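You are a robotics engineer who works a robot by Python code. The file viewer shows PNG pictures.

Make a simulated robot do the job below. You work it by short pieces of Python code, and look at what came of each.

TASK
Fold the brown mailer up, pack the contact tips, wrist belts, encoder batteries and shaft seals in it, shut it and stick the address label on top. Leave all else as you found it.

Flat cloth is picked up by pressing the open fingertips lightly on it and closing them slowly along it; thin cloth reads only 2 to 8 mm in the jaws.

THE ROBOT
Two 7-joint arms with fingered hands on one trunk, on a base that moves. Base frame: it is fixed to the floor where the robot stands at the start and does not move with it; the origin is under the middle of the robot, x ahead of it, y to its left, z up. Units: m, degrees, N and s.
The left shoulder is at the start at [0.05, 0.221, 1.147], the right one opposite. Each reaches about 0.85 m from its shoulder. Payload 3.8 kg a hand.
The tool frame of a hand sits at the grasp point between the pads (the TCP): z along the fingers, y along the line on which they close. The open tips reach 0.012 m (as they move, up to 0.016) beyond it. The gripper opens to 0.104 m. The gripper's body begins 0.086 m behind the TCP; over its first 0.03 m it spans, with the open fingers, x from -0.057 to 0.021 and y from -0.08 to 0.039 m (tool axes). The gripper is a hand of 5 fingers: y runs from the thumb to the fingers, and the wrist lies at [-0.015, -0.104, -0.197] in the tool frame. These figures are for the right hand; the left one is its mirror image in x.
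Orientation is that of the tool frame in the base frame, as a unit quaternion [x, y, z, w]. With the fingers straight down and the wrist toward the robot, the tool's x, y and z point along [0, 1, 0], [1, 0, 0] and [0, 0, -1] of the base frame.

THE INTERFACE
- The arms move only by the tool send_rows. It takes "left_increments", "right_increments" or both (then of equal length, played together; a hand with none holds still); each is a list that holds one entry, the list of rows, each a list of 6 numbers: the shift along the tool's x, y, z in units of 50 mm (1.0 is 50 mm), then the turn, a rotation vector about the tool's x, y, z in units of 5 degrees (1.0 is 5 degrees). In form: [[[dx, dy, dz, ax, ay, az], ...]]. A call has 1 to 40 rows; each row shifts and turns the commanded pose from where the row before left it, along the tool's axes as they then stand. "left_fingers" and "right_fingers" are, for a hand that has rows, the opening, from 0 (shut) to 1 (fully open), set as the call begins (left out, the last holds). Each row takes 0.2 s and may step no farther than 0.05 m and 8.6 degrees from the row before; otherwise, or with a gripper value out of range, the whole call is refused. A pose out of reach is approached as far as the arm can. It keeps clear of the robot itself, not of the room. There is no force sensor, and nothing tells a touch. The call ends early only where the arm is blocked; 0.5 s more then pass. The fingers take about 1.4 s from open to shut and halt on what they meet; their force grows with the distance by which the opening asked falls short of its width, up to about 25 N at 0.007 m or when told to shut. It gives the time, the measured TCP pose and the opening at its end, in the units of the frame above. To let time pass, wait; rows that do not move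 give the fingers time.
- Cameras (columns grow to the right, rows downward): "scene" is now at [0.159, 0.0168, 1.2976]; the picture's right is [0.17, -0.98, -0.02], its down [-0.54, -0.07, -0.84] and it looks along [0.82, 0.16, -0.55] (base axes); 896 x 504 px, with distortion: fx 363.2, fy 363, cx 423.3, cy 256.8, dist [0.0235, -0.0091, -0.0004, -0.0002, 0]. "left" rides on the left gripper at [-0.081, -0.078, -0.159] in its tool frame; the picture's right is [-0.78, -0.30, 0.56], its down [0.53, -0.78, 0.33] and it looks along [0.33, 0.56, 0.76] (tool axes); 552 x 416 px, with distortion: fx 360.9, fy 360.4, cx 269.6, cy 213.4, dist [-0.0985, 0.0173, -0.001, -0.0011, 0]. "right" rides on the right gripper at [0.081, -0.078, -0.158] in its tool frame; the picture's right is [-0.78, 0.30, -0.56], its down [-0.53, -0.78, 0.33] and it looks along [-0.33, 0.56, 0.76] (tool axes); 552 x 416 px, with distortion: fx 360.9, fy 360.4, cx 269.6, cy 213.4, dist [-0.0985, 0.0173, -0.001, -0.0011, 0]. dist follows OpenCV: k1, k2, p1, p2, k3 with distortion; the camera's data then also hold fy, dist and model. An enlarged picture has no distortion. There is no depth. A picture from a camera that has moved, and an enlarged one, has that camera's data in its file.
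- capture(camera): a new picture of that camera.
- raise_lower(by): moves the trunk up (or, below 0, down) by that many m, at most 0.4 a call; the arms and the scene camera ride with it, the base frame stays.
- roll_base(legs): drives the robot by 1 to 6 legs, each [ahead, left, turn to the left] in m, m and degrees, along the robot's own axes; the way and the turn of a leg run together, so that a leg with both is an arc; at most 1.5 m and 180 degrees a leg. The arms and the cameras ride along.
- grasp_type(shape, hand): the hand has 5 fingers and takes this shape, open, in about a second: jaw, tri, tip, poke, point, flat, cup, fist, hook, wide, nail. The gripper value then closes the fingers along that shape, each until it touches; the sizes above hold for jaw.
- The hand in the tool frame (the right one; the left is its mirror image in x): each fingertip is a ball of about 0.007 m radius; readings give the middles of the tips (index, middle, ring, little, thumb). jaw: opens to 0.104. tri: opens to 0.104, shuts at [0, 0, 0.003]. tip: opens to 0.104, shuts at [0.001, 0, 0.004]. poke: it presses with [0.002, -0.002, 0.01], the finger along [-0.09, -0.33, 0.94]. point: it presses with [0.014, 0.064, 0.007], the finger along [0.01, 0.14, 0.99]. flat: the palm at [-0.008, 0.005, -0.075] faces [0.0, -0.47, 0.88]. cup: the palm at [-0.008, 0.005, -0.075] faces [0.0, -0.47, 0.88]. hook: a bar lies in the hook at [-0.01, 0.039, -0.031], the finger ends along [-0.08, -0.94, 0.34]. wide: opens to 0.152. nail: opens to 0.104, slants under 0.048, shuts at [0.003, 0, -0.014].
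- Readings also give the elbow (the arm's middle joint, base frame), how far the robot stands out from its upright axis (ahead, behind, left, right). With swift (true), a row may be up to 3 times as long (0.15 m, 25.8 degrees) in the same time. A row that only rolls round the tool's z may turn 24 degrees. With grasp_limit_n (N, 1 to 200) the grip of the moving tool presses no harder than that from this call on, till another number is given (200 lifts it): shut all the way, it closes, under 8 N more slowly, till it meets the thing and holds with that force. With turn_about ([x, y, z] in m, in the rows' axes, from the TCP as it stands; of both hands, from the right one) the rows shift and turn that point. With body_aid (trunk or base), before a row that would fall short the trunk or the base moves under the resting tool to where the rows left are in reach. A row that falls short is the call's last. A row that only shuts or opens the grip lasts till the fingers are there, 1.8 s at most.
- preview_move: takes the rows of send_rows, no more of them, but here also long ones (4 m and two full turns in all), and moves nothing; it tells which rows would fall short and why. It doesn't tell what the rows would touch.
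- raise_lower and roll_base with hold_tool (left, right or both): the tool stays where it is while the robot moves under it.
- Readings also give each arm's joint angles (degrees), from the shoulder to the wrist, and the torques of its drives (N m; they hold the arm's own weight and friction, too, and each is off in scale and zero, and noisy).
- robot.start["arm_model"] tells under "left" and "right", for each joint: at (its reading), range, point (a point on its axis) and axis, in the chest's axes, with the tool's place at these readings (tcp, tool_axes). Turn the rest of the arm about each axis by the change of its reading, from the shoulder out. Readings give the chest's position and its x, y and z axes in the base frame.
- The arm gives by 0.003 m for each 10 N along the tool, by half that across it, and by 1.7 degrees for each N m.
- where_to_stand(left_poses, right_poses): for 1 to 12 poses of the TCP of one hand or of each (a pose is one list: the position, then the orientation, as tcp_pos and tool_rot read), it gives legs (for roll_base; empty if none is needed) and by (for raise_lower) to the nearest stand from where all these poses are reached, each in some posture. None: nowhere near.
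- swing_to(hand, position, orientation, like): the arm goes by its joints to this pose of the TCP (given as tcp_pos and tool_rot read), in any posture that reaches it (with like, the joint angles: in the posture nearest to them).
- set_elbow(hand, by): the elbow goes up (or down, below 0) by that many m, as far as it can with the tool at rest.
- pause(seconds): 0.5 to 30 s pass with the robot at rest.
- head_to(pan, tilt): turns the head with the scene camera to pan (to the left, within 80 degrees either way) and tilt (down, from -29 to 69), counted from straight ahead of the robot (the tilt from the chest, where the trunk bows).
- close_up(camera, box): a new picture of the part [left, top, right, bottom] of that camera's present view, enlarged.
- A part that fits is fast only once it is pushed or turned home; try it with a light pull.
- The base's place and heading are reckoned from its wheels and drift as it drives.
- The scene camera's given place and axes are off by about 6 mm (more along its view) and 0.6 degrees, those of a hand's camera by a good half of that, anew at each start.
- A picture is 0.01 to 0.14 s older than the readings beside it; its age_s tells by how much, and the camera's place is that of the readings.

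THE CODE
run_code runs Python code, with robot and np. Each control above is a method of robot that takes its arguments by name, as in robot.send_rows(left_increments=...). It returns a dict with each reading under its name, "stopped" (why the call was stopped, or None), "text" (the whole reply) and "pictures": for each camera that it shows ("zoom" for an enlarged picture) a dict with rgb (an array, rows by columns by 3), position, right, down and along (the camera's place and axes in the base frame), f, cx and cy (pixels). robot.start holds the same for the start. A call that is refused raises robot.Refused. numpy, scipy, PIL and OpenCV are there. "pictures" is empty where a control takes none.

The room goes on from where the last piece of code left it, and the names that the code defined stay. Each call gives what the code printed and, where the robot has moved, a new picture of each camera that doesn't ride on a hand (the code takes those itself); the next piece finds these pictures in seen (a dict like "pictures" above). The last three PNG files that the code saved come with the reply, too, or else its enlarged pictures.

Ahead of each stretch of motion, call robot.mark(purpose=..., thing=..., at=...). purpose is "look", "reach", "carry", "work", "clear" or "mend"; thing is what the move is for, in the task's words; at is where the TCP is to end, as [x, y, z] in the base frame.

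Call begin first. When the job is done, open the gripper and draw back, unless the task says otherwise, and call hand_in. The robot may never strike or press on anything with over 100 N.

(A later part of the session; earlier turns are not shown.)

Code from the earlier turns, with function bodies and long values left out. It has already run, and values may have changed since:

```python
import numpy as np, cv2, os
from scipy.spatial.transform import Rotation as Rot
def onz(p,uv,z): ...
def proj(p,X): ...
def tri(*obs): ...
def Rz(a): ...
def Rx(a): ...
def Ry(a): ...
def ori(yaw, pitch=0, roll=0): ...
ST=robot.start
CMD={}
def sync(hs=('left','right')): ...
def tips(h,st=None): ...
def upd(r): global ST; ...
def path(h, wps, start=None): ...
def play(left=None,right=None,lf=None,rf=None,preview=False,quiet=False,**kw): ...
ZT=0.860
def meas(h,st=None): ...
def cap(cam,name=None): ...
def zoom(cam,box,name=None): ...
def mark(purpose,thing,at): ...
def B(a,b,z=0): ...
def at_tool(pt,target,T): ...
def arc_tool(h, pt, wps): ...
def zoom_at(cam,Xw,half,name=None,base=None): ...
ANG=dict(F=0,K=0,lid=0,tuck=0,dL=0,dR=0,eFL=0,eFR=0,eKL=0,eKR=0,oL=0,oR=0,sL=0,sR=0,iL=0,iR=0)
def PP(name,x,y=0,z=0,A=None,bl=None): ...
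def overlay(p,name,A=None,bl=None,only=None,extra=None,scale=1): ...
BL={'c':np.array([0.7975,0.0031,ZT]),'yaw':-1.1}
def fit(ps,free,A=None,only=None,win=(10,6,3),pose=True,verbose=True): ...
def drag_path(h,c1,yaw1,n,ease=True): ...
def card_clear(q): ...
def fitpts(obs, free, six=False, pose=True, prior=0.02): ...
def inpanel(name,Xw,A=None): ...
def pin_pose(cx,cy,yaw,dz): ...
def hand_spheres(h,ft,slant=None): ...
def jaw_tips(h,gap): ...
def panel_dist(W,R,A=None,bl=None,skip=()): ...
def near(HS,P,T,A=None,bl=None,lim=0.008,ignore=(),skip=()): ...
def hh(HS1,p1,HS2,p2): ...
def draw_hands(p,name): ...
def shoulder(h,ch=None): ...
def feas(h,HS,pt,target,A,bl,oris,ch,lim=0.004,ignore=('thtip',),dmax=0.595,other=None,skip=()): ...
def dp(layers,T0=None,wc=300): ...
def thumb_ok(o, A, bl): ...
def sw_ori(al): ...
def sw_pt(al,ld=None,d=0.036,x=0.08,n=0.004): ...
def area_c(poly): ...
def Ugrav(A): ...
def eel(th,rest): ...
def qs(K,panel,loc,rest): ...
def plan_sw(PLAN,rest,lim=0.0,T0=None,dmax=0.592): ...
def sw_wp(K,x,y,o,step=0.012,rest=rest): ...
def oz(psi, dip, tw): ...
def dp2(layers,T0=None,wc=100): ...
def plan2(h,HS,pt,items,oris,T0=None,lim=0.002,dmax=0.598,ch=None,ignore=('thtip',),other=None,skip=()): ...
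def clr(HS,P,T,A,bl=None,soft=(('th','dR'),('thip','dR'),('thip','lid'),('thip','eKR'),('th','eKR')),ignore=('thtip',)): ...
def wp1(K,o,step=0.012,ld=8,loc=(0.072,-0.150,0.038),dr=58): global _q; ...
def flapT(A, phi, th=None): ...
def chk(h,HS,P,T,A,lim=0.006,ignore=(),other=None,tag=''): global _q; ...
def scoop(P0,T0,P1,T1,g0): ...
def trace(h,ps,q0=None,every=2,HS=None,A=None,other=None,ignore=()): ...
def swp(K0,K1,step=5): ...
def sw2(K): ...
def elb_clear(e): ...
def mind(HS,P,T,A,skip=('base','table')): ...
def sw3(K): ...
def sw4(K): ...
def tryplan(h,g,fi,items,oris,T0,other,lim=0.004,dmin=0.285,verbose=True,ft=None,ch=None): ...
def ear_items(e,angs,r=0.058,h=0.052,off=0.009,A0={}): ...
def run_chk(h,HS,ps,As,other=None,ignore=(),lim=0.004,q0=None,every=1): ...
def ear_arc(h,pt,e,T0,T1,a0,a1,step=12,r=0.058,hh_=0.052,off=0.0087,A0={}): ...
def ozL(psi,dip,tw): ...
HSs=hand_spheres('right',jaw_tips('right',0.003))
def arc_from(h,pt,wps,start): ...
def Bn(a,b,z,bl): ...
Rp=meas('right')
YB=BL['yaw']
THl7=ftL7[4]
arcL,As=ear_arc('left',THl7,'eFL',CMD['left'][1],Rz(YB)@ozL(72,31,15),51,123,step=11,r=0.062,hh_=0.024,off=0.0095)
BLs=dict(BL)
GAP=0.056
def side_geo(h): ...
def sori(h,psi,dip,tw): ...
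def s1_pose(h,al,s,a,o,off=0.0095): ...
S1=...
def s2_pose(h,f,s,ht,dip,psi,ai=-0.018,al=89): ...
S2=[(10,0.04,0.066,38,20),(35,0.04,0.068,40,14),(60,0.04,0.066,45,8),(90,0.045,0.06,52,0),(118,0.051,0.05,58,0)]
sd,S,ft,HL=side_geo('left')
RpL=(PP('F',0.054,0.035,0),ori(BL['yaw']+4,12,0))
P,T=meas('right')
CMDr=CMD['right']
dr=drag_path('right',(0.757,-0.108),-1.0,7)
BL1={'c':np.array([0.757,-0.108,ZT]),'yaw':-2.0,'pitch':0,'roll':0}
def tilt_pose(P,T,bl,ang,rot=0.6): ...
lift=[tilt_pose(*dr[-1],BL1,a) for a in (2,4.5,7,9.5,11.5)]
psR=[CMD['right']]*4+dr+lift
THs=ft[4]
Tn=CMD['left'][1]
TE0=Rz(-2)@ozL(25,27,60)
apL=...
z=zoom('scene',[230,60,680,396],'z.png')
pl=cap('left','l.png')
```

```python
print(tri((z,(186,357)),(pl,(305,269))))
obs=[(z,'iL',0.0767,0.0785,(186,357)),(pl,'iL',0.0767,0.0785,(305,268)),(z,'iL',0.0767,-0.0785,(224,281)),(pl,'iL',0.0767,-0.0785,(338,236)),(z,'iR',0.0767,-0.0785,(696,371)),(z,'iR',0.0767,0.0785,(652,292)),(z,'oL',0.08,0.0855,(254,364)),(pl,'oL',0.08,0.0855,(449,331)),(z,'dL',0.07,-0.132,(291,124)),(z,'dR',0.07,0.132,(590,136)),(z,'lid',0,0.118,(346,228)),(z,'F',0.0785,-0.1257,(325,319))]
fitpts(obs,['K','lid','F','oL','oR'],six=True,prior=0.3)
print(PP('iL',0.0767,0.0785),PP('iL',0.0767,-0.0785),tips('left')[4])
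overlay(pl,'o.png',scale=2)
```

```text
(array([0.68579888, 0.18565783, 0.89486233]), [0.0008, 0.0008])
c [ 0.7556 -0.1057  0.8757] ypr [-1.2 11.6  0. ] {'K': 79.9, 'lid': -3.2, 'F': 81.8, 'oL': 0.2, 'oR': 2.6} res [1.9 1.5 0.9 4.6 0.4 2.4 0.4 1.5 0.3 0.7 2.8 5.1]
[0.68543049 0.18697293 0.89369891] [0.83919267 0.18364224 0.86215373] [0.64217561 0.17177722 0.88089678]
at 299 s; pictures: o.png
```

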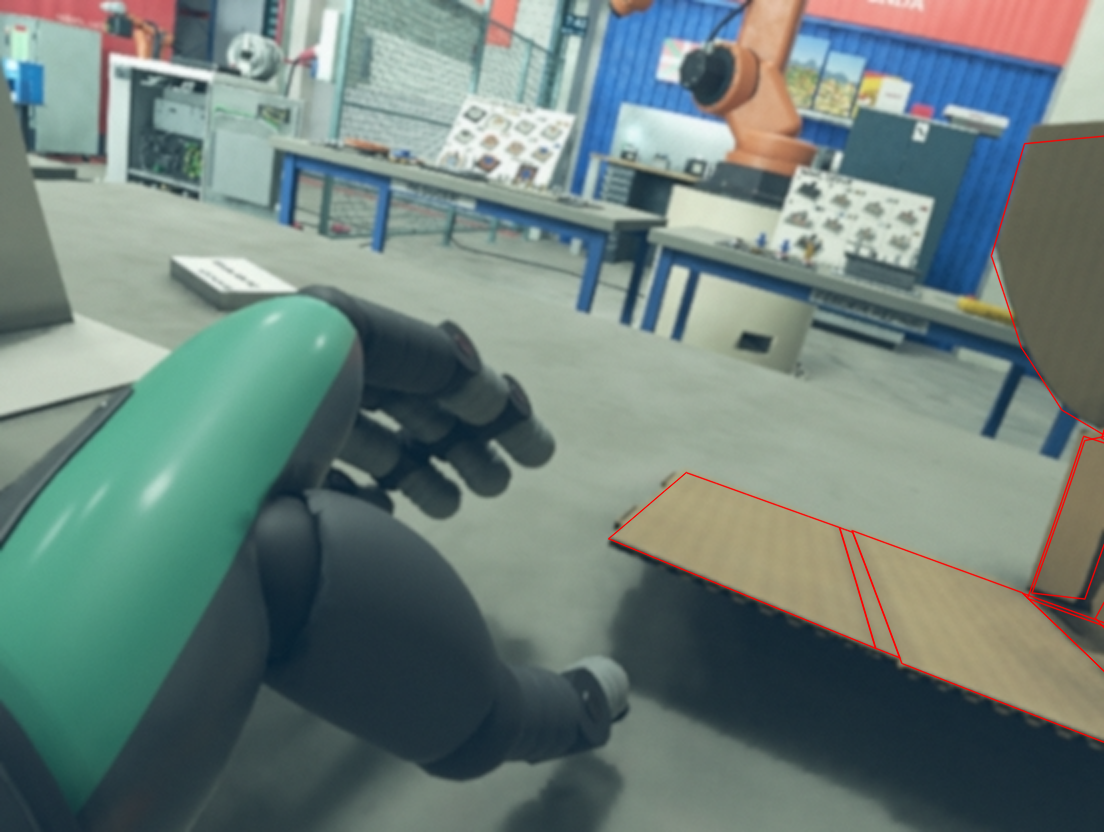

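```python
sync(['left'])
piv=PP('base',0.0855,0,-0.0015);print(piv)
BLt=dict(BL);yw=BL['yaw'];BL.update({'c':np.r_[piv[:2]-0.0855*np.array([np.cos(np.radians(yw)),np.sin(np.radians(yw))]),ZT],'pitch':0,'roll':0});ANG.update(oL=0,oR=0,F=85,K=81,lid=-2);print(BL)
T=sori('left',25,27,60)
ent=arc_tool('left',THs,[(B(-0.10,0.274,0.0125),T,0.012),(B(-0.057,0.274,0.0125),T,0.014)])
S1=[(12,0.146,-0.058,(25,27,66)),(24,0.14,-0.058,(28,25,78)),(34,0.11,-0.06,(30,25,78)),(45,0.08,-0.062,(30,25,66)),(58,0.067,-0.062,(30,27,52)),(72,0.066,-0.062,(28,31,38)),(87,0.066,-0.062,(24,35,22))]
def s1_path(h,S1,start,step=0.012,sd_=6):
    ft=side_geo(h)[2];w=[]
    for x in S1:
        (P,T),A=s1_pose(h,*x);w.append((P+T@ft[4],T,step,sd_))
    return arc_from(h,ft[4],w,start)
up=s1_path('left',S1[:2],ent[-1],0.009,4)
Pd,Td=dr[-1];down=[tilt_pose(Pd,Td,BL1,a) for a in (9.5,7,4.5,2,0)]+[(Pd+[0,0,-0.003],Td)]
print(len(ent),len(up))
mark('reach','brown mailer: left side wall',ent[-1][0])
r=play(left=ent,quiet=True)
mark('work','brown mailer: left side wall',up[-1][0])
r=play(left=up,right=down)
ANG.update(oL=22,sL=3,iL=3)
z=zoom('scene',[230,150,680,404],'z.png')
fit(z,['oL','F'],win=(10,6,3),only=['base','oL','oR','iL','iR','F'])
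overlay(z,'o.png')
pl=cap('left','l.png')
```

```text
[ 0.83929676 -0.10752615  0.85856508]
{'c': array([ 0.75381681, -0.10567454,  0.86      ]), 'yaw': np.float64(-1.240907219683224), 'pitch': 0, 'roll': 0}
6 6
left [0.717  0.1871 0.9172] err mm [-1.7  1.7 -0.5] 0.3deg gap 0.0588 q [-17  14  -2 111 144  20 -65] elb [0.18 0.23 1.  ]
right [ 0.6651 -0.1363  0.9148] err mm [-0.1  2.   2.3] 0.5deg gap 0.0 q [ 11  28 -40 121  -4 -70  44] elb [ 0.3  -0.4   1.01]
fit c [ 0.7559 -0.1074] yaw -0.92 {'oL': 24.1, 'F': 82.0} n 70 med 0.50
at 302 s; pictures: scene, z.png, o.png, l.png
```

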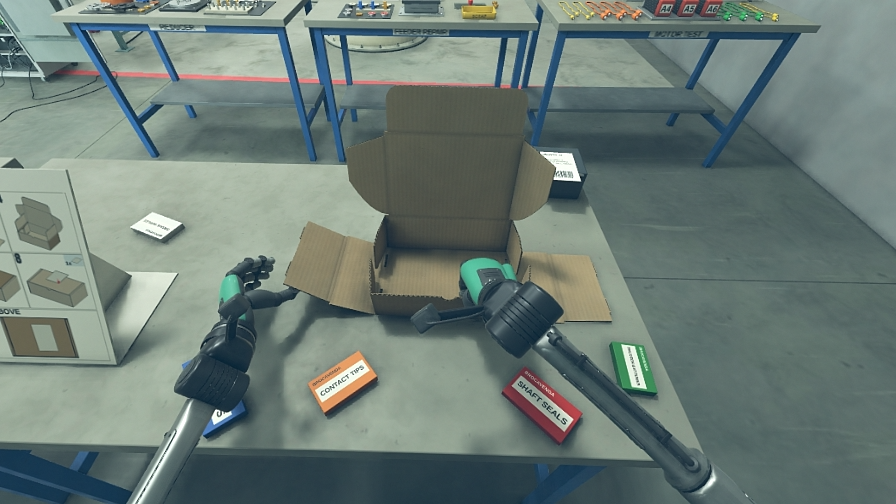

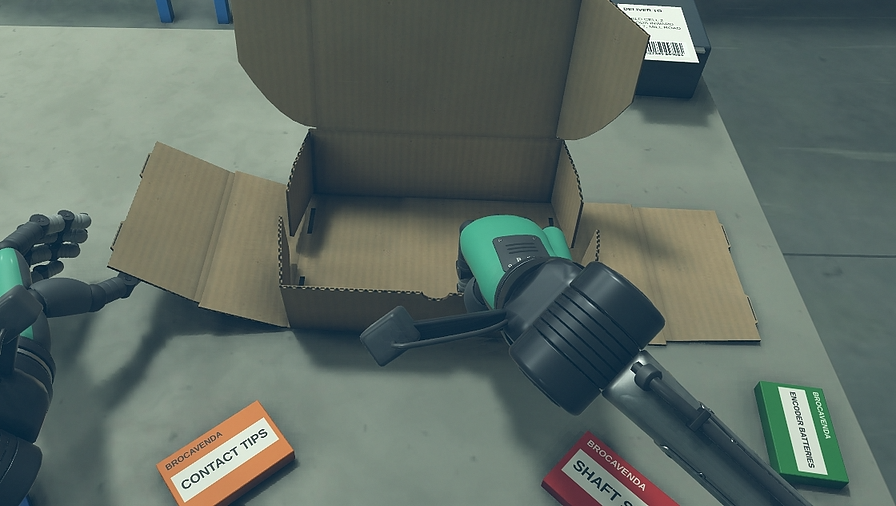

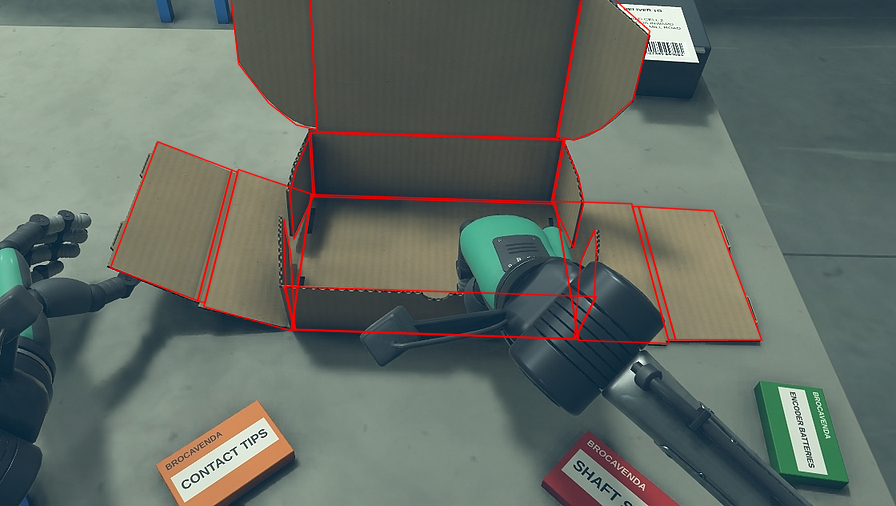

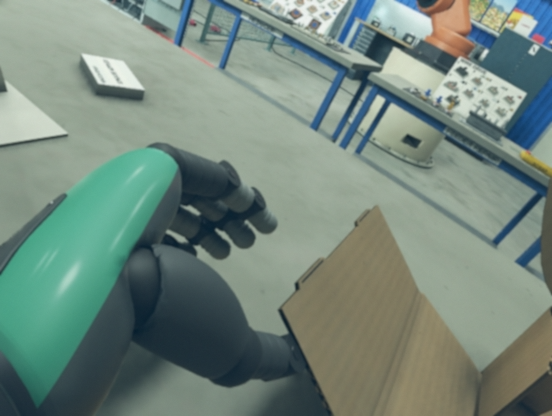

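```python
S1=[(34,0.11,-0.062,(30,25,78)),(45,0.08,-0.064,(30,25,66)),(58,0.067,-0.063,(30,27,52)),(72,0.066,-0.062,(28,31,38)),(87,0.066,-0.062,(24,35,22))]
up=s1_path('left',S1[:3],CMD['left'],0.009,4);print(len(up))
P,T=CMD['right']
mark('work','brown mailer: left side wall',up[-1][0])
r=play(left=up,right=path('right',[(P+[0.005,0,-0.001],T,0.0015)]))
ANG.update(oL=58,sL=1,iL=1,F=86)
z=zoom('scene',[250,130,670,367],'z.png')
fit(z,['oL','F'],win=(10,6,3),only=['base','oL','oR','iL','iR','F'])
overlay(z,'o.png')
pl=cap('left','l.png')
```

```text
13
left [0.7151 0.0869 0.9324] err mm [-1.2  1.5 -1.7] 0.6deg gap 0.057 q [-15  13 -12 109 103  13 -50] elb [0.18 0.22 0.99]
right [ 0.6695 -0.1379  0.9146] err mm [-0.7  0.3  3.1] 0.5deg gap 0.0 q [ 12  28 -40 120  -4 -70  43] elb [ 0.31 -0.4   1.01]
fit c [ 0.7565 -0.1082] yaw -1.22 {'oL': 58.0, 'F': 86.1} n 49 med 0.41
at 305 s; pictures: scene, z.png, o.png, l.png
```

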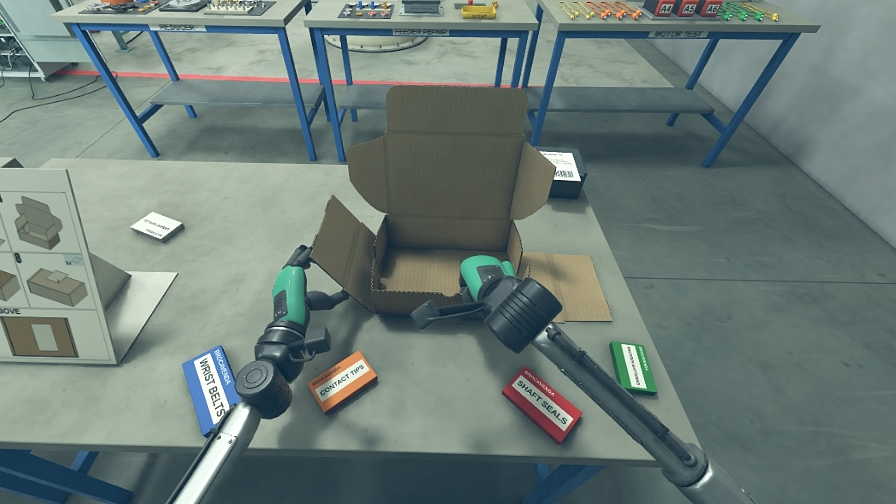

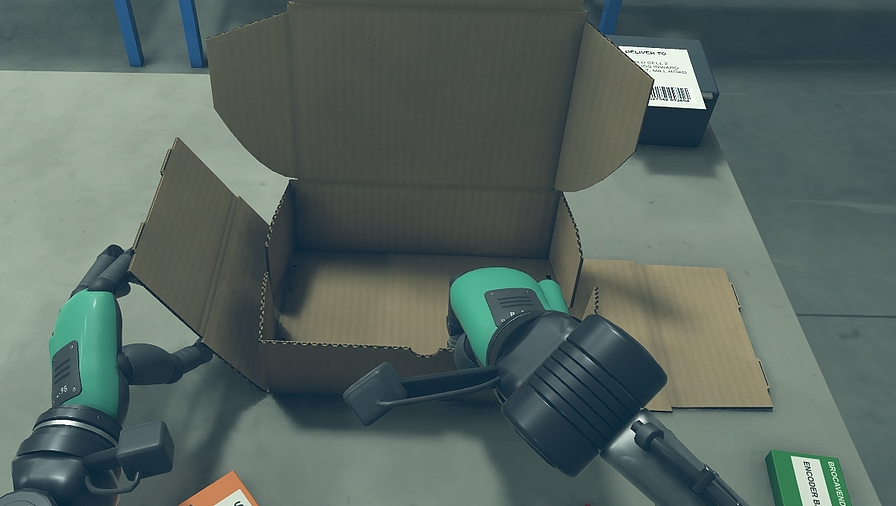

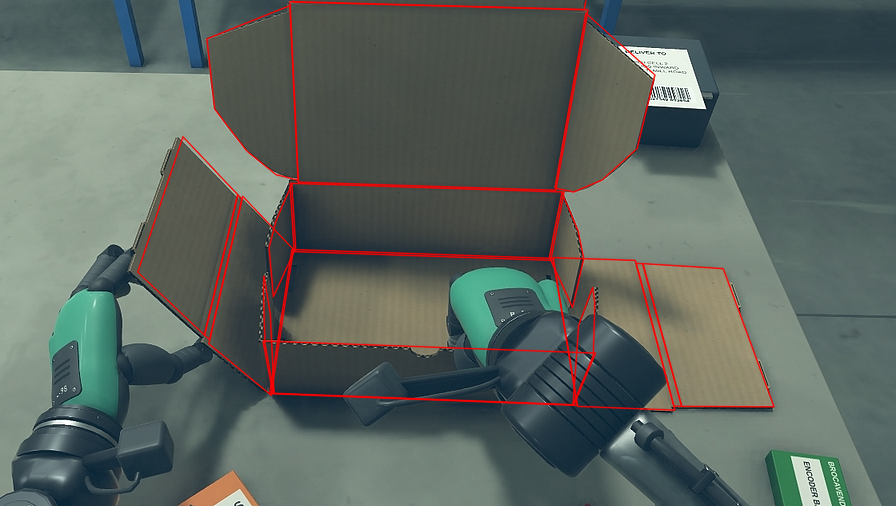

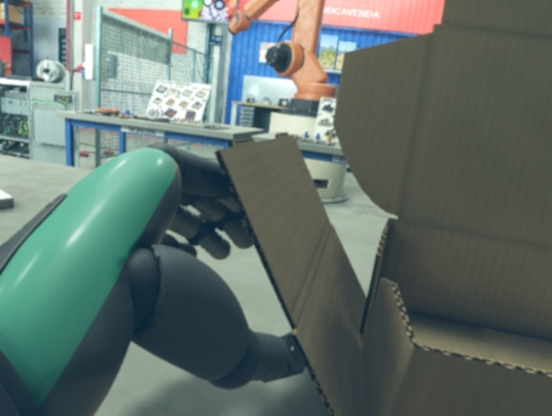

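```python
BL['c']=np.array([0.7562,-0.1068,ZT]);BL['yaw']=-1.2
up=s1_path('left',S1[3:],CMD['left'],0.009,5)
def s2_path(h,S2,start,step=0.008,sd_=6):
    ft=side_geo(h)[2];w=[]
    for x in S2:
        (P,T),A,da=s2_pose(h,*x);w.append((P+T@ft[4],T,step,sd_))
    return arc_from(h,ft[4],w,start)
S2=[(12,0.04,0.066,38,22),(35,0.04,0.068,40,18),(60,0.04,0.066,45,14),(90,0.045,0.06,52,6),(118,0.051,0.05,58,2)]
rl=s2_path('left',S2[:3],up[-1]);print(len(up),len(rl))
full=up+rl+s2_path('left',S2[3:],rl[-1]);print(len(full))
q=trace('left',full,every=3,other=(HSs,meas('right')),HS=HL,A={'oL':0,'sL':0,'iL':0})
r=play(left=full,preview=True)
```

```text
6 9
22
2 [0.719 0.065 0.947] [-12.  19. -18. 110. 107.  15. -62.] e 0.000 elb [0.2  0.25 0.99] {} ('cam', 'cam', 55) card 0.318
5 [0.718 0.04  0.956] [ -7.  26. -26. 112. 114.  20. -77.] e 0.000 elb [0.22 0.28 1.  ] {'thtip-eFL': 1} ('cam', 'cam', 38) card 0.325
8 [0.722 0.032 0.959] [ -2.  31. -32. 107.  83.  21. -52.] e 0.000 elb [0.24 0.3  1.01] {'thtip-eFL': -2, 'thip-eFL': 5} ('cam', 'cam', 61) card 0.308
11 [0.722 0.023 0.96 ] [  3.  38. -36. 111. 109.  17. -83.] e 0.000 elb [0.27 0.33 1.03] {'thtip-eFL': -2} ('cam', 'cam', 64) card 0.298
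14 [0.724 0.015 0.954] [  19.   48.  -51.  112.  131.   19. -102.] e 0.000 elb [0.32 0.36 1.07] {'thtip-eFL': -3} ('cam', 'cam', 72) card 0.279
17 [0.728 0.008 0.945] [  37.   53.  -68.  110.  146.   16. -115.] e 0.000 elb [0.36 0.38 1.12] {'thtip-eFL': -4} ('cam', 'cam', 85) card 0.262
20 [0.728 0.003 0.931] [  75.   51. -107.  109.  164.   22. -115.] e 0.000 elb [0.43 0.37 1.2 ] {'thtip-eFL': -4} ('f0', 'f0', 74) card 0.262
21 [0.728 0.002 0.925] [  93.   44. -127.  108.  164.   25. -102.] e 0.000 elb [0.47 0.35 1.26] {'thtip-eFL': -4} ('cam', 'cam', 66) card 0.273
every row is in reach
left fingertips at the last pose, as now bent (base frame): [[0.869, -0.231, 0.928], [0.857, -0.24, 0.935], [0.847, -0.249, 0.947], [0.843, -0.256, 0.964], [0.899, -0.293, 0.911]]
at 305 s; pictures: scene
```

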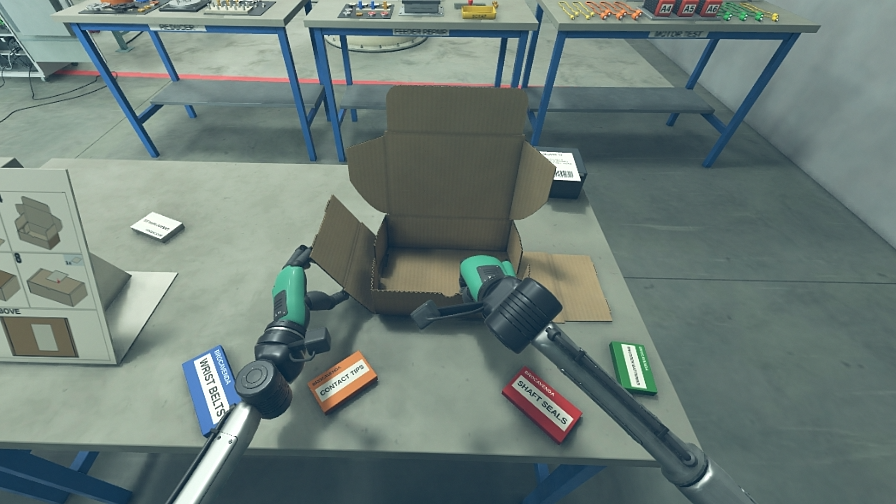

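```python
mark('work','brown mailer: left side wall',rl[-1][0])
r=play(left=up+rl)
ANG.update(oL=89,sL=30,iL=30,eFL=90,eKL=90)
z=zoom('scene',[290,150,650,353],'z.png')
overlay(z,'o.png')
pl=cap('left','l.png');pr=cap('right','r.png')
```

```text
left [0.7221 0.0162 0.9533] err mm [-1.7  1.5 -1. ] 0.3deg gap 0.0562 q [ -7  14 -13 112  51 -21 -55] elb [0.23 0.22 0.99]
at 309 s; pictures: scene, o.png, l.png, r.png
```

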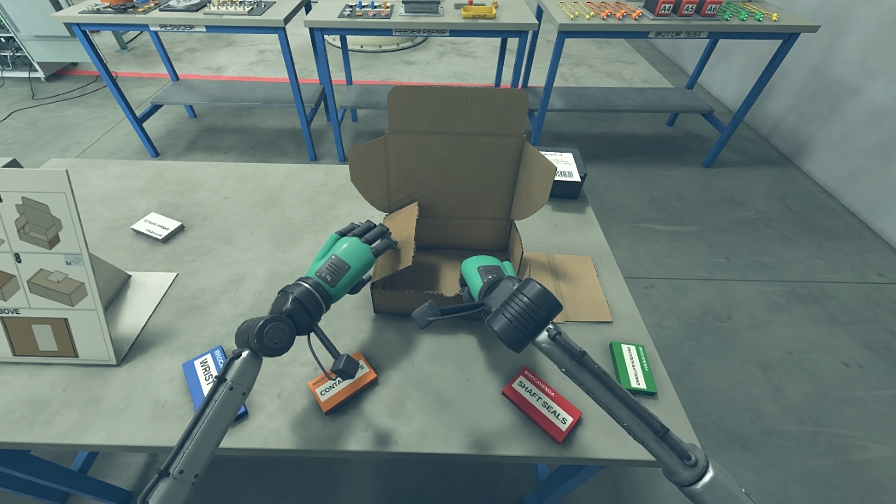

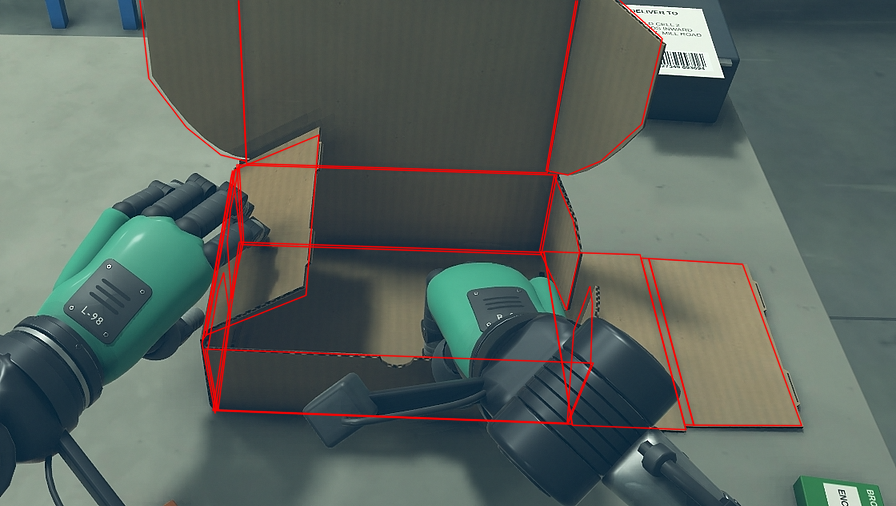

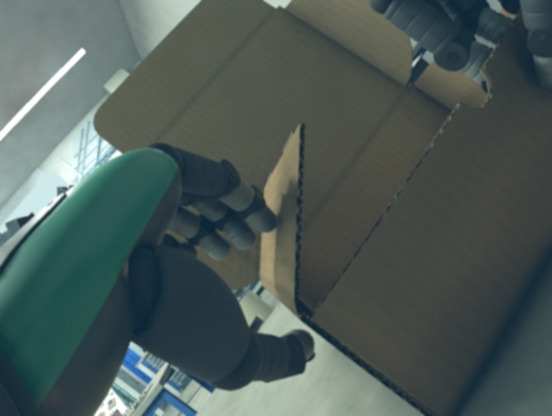

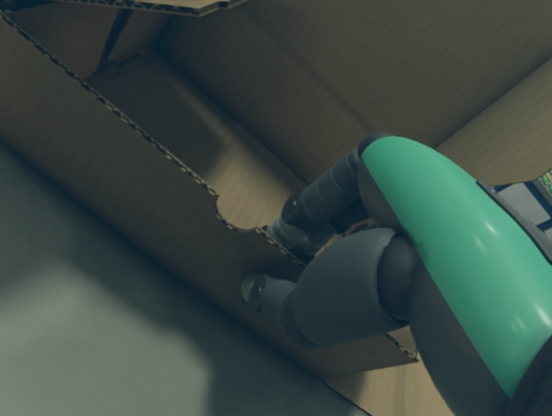

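```python
rl=s2_path('left',S2[3:],CMD['left'],0.007,5)
mark('work','brown mailer: left side wall',rl[-1][0])
r=play(left=rl)
ANG.update(oL=89,sL=59,iL=59)
z=zoom('scene',[310,180,590,338],'z.png')
overlay(z,'o.png')
pl=cap('left','l.png');pr=cap('right','r.png')
print(((tips('left')-meas('left')[0])@meas('left')[1]).round(4))
```

```text
left [0.7276 0.0036 0.9241] err mm [ 0.1  1.6 -0.5] 0.1deg gap 0.0561 q [  8  18 -20 109  36 -48 -48] elb [0.3  0.24 1.  ]
[[-0.0061  0.0344  0.0025]
 [ 0.0109  0.0352  0.0041]
 [ 0.0284  0.0364 -0.0007]
 [ 0.0429  0.0378 -0.012 ]
 [ 0.0003 -0.0364  0.0022]]
at 311 s; pictures: scene, o.png, l.png, r.png
```

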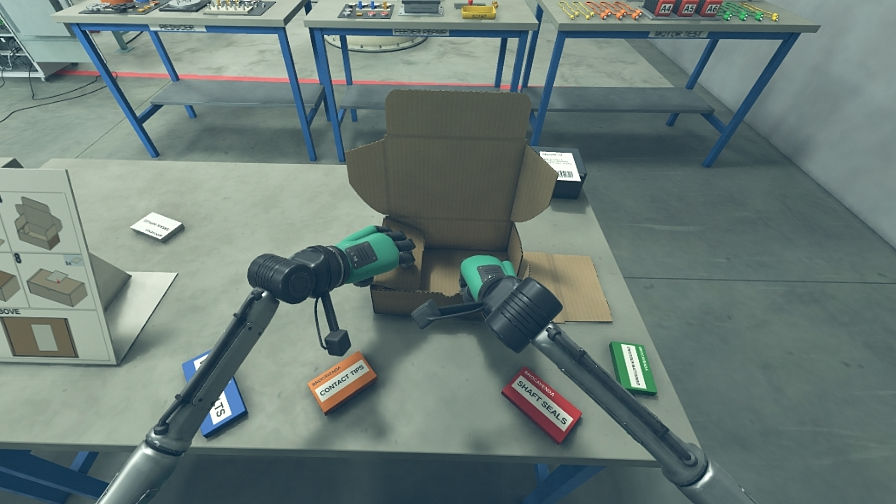

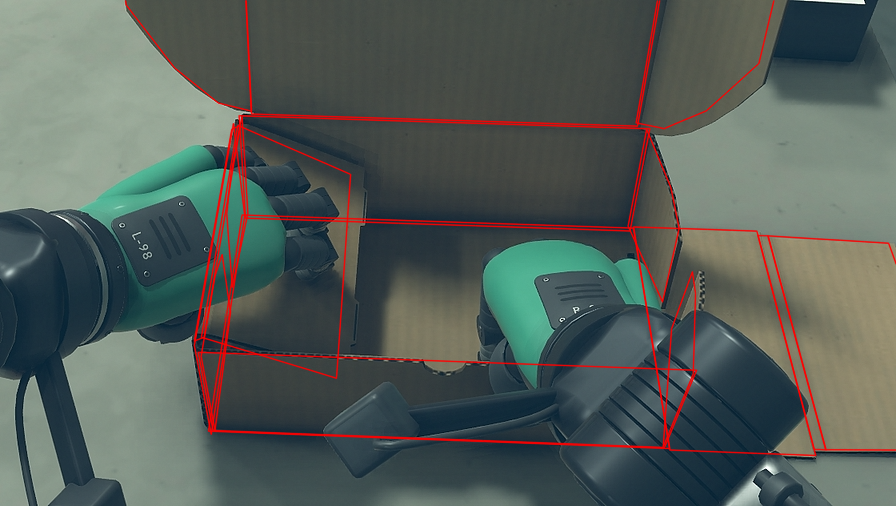

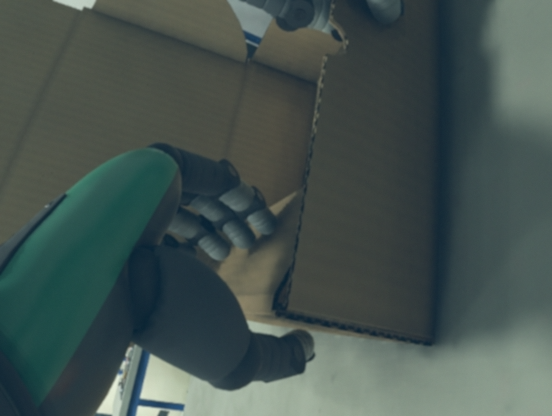

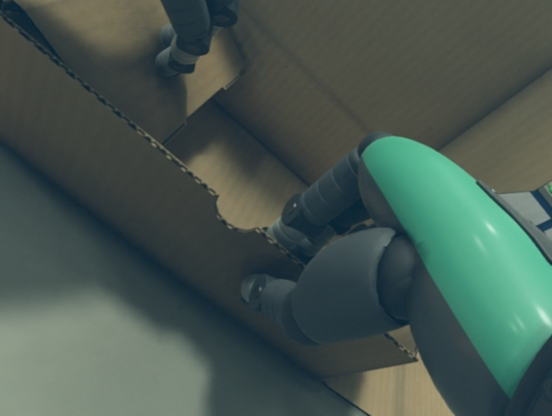

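```python
Tf=ori(BL['yaw']-90,0,28);Pf=B(-0.012,0.1255,0.041)
Afin={'oL':90,'sL':90,'iL':90}
HLs=hand_spheres('left',jaw_tips('left',0.009))
print(near(HLs,Pf,Tf,Afin,lim=0.008),hh(HLs,(Pf,Tf),HSs,meas('right')),inpanel('base',CMD['left'][0]))
ps=path('left',[(Pf,Tf,0.0036,4)]);print(len(ps))
mark('work','brown mailer: left side wall',Pf)
r=play(left=ps,lf=0.0,grasp_limit_n=20)
print(((tips('left')-meas('left')[0])@meas('left')[1]).round(4));print([inpanel('base',t).round(4) for t in tips('left')])
print(((tips('right')-meas('right')[0])@meas('right')[1]).round(4))
ANG.update(Afin)
z=zoom('scene',[310,180,590,338],'z.png')
pl=cap('left','l.png');pr=cap('right','r.png')
```

```text
{'f0tip-eFL': 4, 'f1tip-eFL': 6, 'thtip-eFL': 2, 'f2tip-eKL': 5, 'f3tip-eKL': 4, 'f0tip-oL': 6, 'f1tip-oL': 6, 'f2tip-oL': 7, 'f3tip-oL': 6, 'thtip-oL': 0, 'f3-sL': 6, 'f3tip-sL': 3, 'f0tip-iL': 0, 'f1tip-iL': 0, 'f2tip-iL': 1, 'f3-iL': 6, 'f3tip-iL': 0, 'thtip-iL': 6} ('f0', 'f0', 96) [-0.03088412  0.1081962   0.06309505]
10
left [0.7455 0.0183 0.9004] err mm [-1.3 -0.6 -0.6] 0.4deg gap 0.0276 q [ 26  24 -30  93  57 -64 -75] elb [0.38 0.27 1.04]
[[-0.0059  0.0226  0.0041]
 [ 0.0106  0.0203  0.0039]
 [ 0.0281  0.0179  0.0008]
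 [ 0.0438  0.0204 -0.0114]
 [-0.001  -0.0131  0.0013]]
[array([-0.0168,  0.1022,  0.0326]), array([-0.0022,  0.1045,  0.0404]), array([0.0118, 0.1068, 0.0513]), array([0.02  , 0.1043, 0.0694]), array([-0.0135,  0.1379,  0.0373])]
[[ 0.0059  0.0038  0.0043]
 [-0.0098  0.003   0.0032]
 [-0.0271  0.0007  0.0007]
 [-0.0418  0.0008 -0.0131]
 [ 0.0008 -0.0088  0.0025]]
at 313 s; pictures: scene, z.png, l.png, r.png
```

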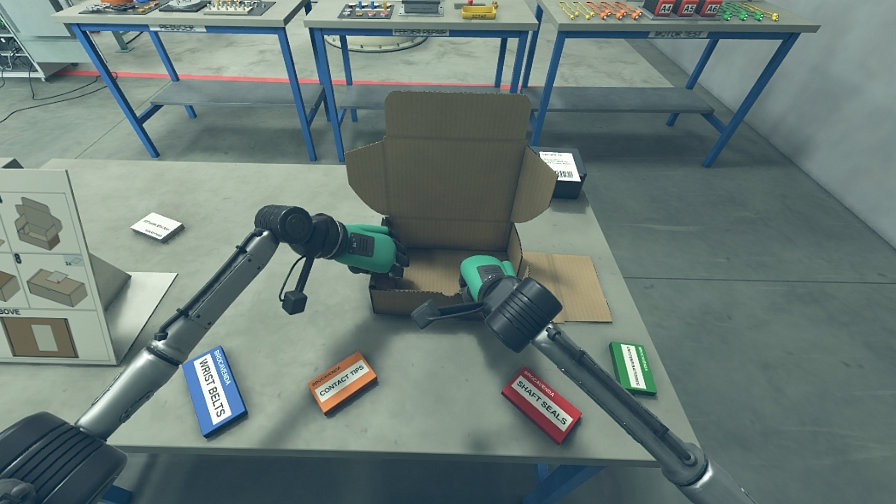

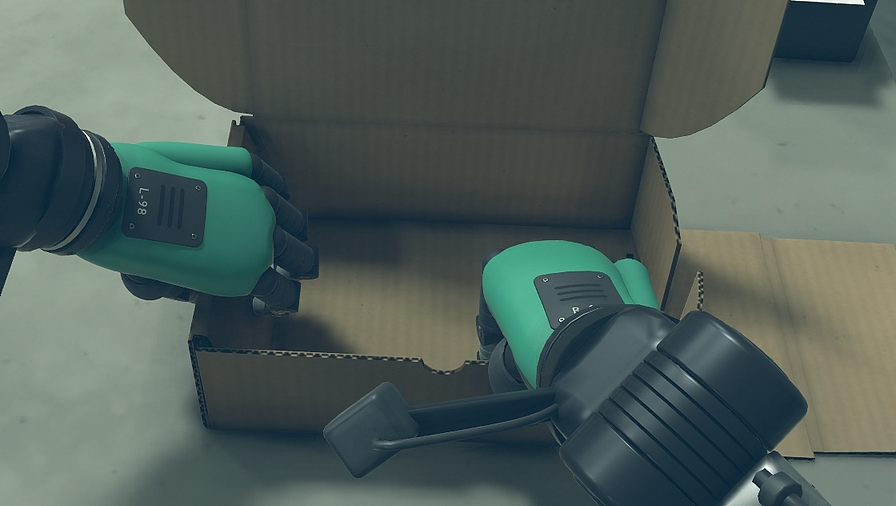

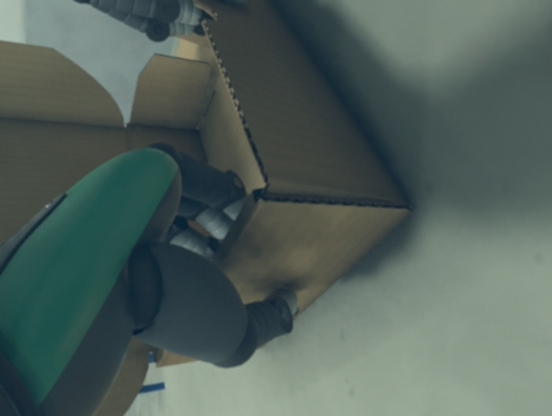

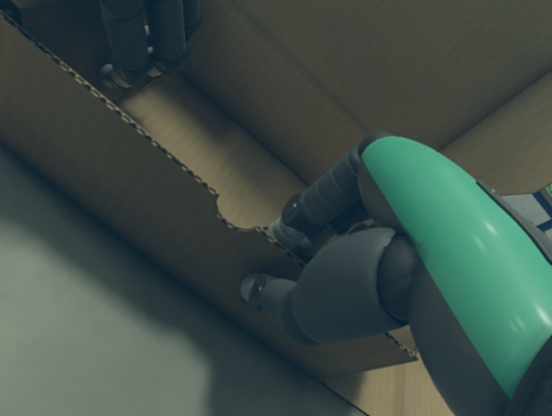

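```python
r=upd(robot.pause(seconds=1.0))
print(ST['left_finger_gap'],((tips('left')-meas('left')[0])@meas('left')[1]).round(4));print([inpanel('base',t).round(4) for t in tips('left')])
z=zoom('scene',[350,220,490,320],'z.png')
pr=zoom('right',[40,10,240,160],'r.png')
```

```text
0.0233 [[-0.0066  0.0214  0.0037]
 [ 0.0108  0.0186  0.004 ]
 [ 0.0281  0.0159  0.0003]
 [ 0.0428  0.0162 -0.0118]
 [-0.0001 -0.0118  0.0014]]
[array([-0.018 ,  0.1036,  0.0328]), array([-0.0024,  0.1063,  0.0406]), array([0.0112, 0.1089, 0.0518]), array([0.0186, 0.1086, 0.0694]), array([-0.013 ,  0.1367,  0.0377])]
at 314 s; pictures: scene, z.png, r.png
```

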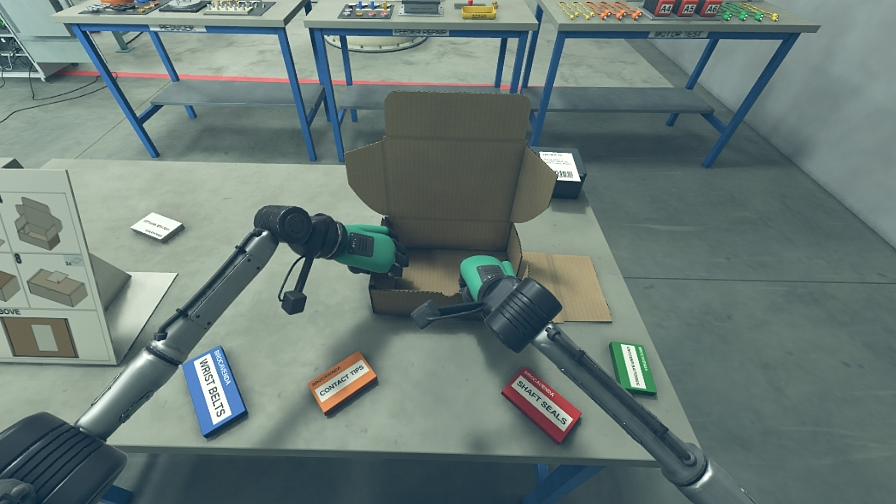

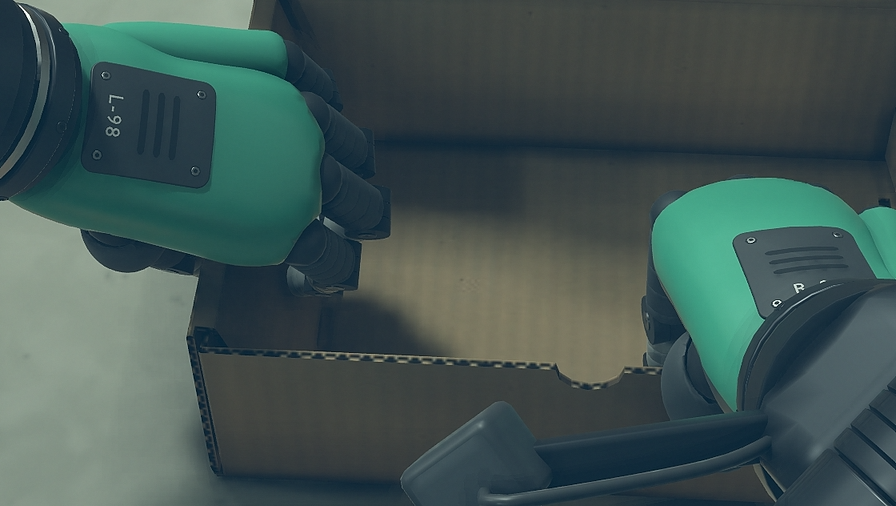

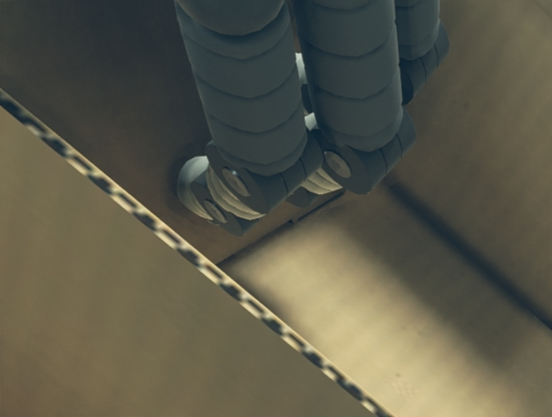

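```python
Tf=ori(BL['yaw']-90,0,14);Pf=B(-0.01,0.1235,0.0215)
P,T=meas('left');HLa=hand_spheres('left',(tips('left')-P)@T)
print(near(HLa,Pf,Tf,{'oL':90,'sL':84,'iL':84},lim=0.008))
ps=path('left',[(Pf,Tf,0.004,3)]);print(len(ps))
mark('work','brown mailer: left side wall',Pf)
r=play(left=ps+[ps[-1]]*3,lf=0.0,grasp_limit_n=200)
print(((tips('left')-meas('left')[0])@meas('left')[1]).round(4));print([inpanel('base',t).round(4) for t in tips('left')])
z=zoom('scene',[350,220,490,320],'z.png')
pr=zoom('right',[40,10,240,160],'r.png')
```

```text
{'f0tip-base': 6, 'thtip-eFL': 0, 'thtip-oL': -2, 'f0tip-iL': -3, 'f1-iL': 7, 'f1tip-iL': -5, 'f2-iL': 7, 'f2tip-iL': -6, 'f3-iL': 5, 'f3tip-iL': -3}
5
left [0.7468 0.0162 0.8996] err mm [-2.  -0.7 18.1] 1.3deg gap 0.0233 q [ 35  20 -31  80  63 -74 -73] elb [0.41 0.25 1.05]
[[-0.006   0.0198  0.0036]
 [ 0.011   0.0179  0.0024]
 [ 0.028   0.0169 -0.0017]
 [ 0.0428  0.0162 -0.0118]
 [ 0.0004 -0.0128  0.0003]]
[array([-0.0169,  0.1029,  0.0333]), array([-0.0008,  0.1048,  0.0388]), array([0.0146, 0.1058, 0.0472]), array([0.0262, 0.1066, 0.0608]), array([-0.0114,  0.1355,  0.0378])]
at 316 s; pictures: scene, z.png, r.png
```

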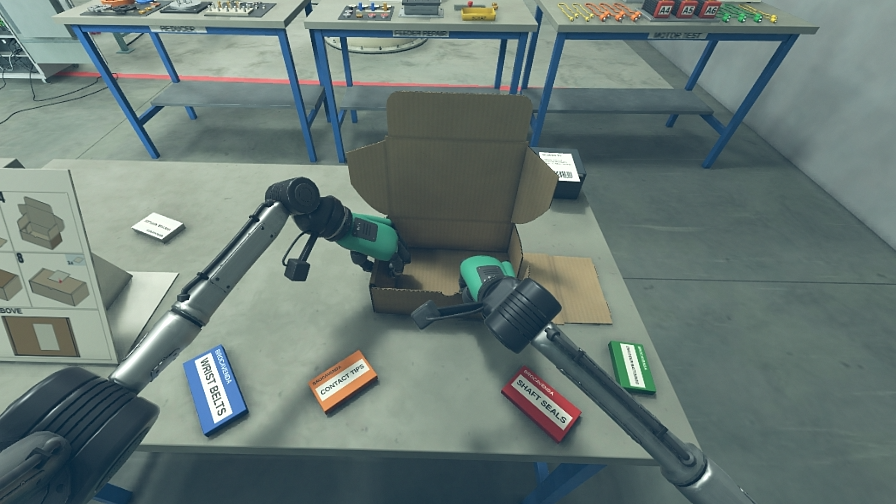

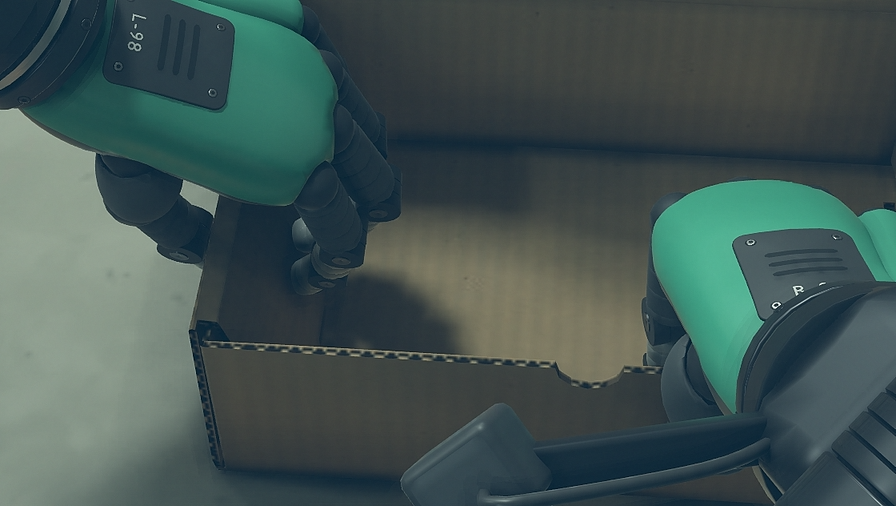

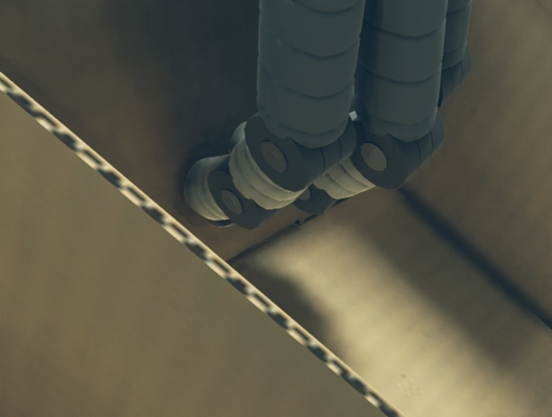

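```python
z=zoom('scene',[362,255,422,320],'z.png')
pl=cap('left');print(proj(pl,B(-0.085,0.125,0.08)))
zl=zoom_at('left',B(-0.08,0.125,0.075),45,'l.png')
zr=zoom_at('right',B(0.04,0.105,0.003),45,'r.png')
```

```text
[315.5985863  166.62207024]
at 316 s; pictures: z.png, l.png, r.png
```

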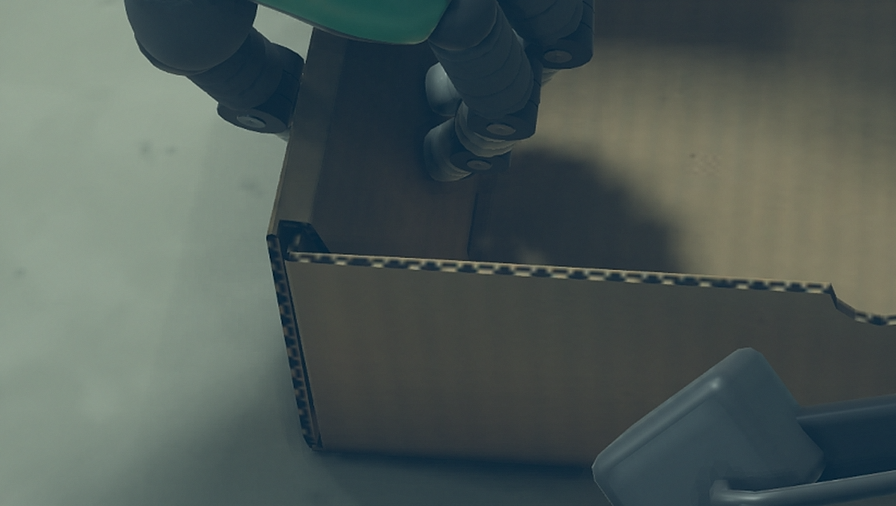

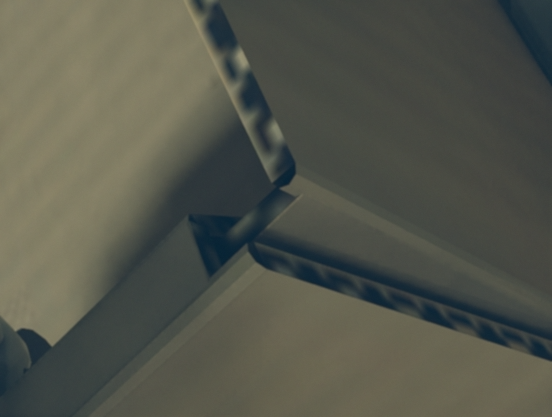

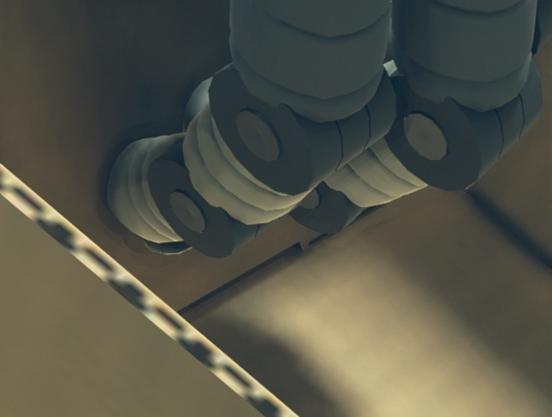

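```python
print(inpanel('base',onz(zr,(303,250),0.863)))
P,T=meas('left');Rb=Rz(BL['yaw'])
T2=Rb@Rx(-7)@Rb.T@T
ft_=(tips('left')-P)@T;print((ft_@T2.T-ft_@T.T)[:,2].round(4))
ps=path('left',[(P+[0.001,0,-0.006],T,0.007),(P+[0.002,0.001,0.0005],T,0.007),(P+[0.002,0.003,0.001],T2,0.001,2)])
mark('work','brown mailer: left side wall',ps[-1][0])
r=play(left=ps+[ps[-1]]*2,lf=0.0)
print(((tips('left')-meas('left')[0])@meas('left')[1]).round(4));print([inpanel('base',t).round(4) for t in tips('left')])
z=zoom('scene',[350,220,490,320],'z.png')
pr=zoom('right',[40,10,240,160],'r.png')
```

```text
[0.03576187 0.09803706 0.0015    ]
[ 0.0025  0.0022  0.002   0.0018 -0.0016]
left [0.7475 0.0196 0.9004] err mm [-1.3  0.5 -0.2] 0.6deg gap 0.0199 q [ 32  21 -27  80  69 -73 -78] elb [0.41 0.25 1.05]
[[-0.0044  0.0179  0.0036]
 [ 0.0113  0.0178  0.0024]
 [ 0.0279  0.017   0.0003]
 [ 0.0413  0.0163 -0.0121]
 [-0.     -0.0101  0.0014]]
[array([-0.0149,  0.1079,  0.0366]), array([-1.000e-04,  1.085e-01,  4.180e-02]), array([0.0154, 0.1098, 0.048 ]), array([0.0252, 0.1124, 0.0633]), array([-0.0108,  0.136 ,  0.0363])]
at 318 s; pictures: scene, z.png, r.png
```

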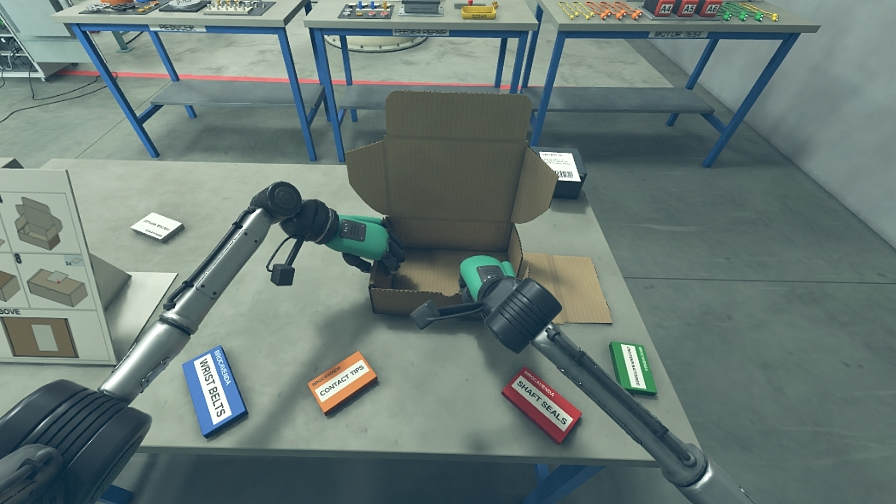

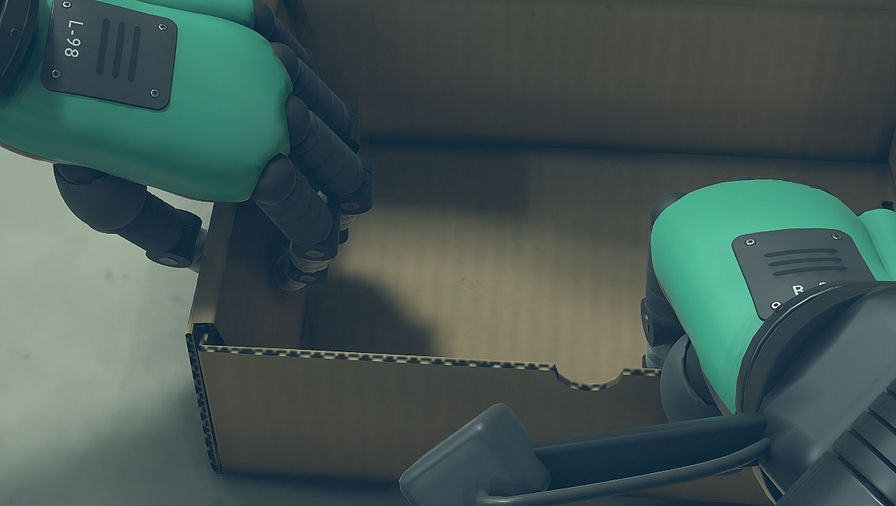

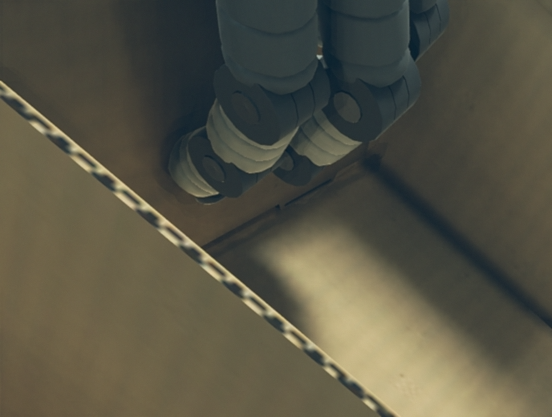

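```python
P,T=CMD['left'];T2=Rb@Rx(-7)@Rb.T@T
ps=path('left',[(P+[0.0,0.002,0.0005],T2,0.001,1.6)])
mark('work','brown mailer: left side wall',ps[-1][0])
r=play(left=ps+[ps[-1]]*3,lf=0.0)
print(((tips('left')-meas('left')[0])@meas('left')[1]).round(4));print([inpanel('base',t).round(4) for t in tips('left')])
z=zoom('scene',[350,220,490,320],'z.png')
pr=zoom('right',[40,10,240,160],'r.png')
print(ST['left_joint torques'])
```

```text
left [0.7456 0.0232 0.8995] err mm [-3.2  2.  -1.6] 0.9deg gap 0.0188 q [ 31  21 -23  78  75 -72 -83] elb [0.4  0.25 1.04]
[[-0.0064  0.0167  0.0032]
 [ 0.011   0.0169  0.0033]
 [ 0.0279  0.017   0.0003]
 [ 0.0424  0.0179 -0.0125]
 [ 0.0003 -0.0085  0.0006]]
[array([-0.019 ,  0.1125,  0.0375]), array([-0.0021,  0.113 ,  0.0418]), array([0.0135, 0.1144, 0.0488]), array([0.0242, 0.1173, 0.0646]), array([-0.0127,  0.1378,  0.0354])]
[12.94, 4.18, 5.06, 5.17, 0.38, 1.32, 0.25]
at 320 s; pictures: scene, z.png, r.png
```

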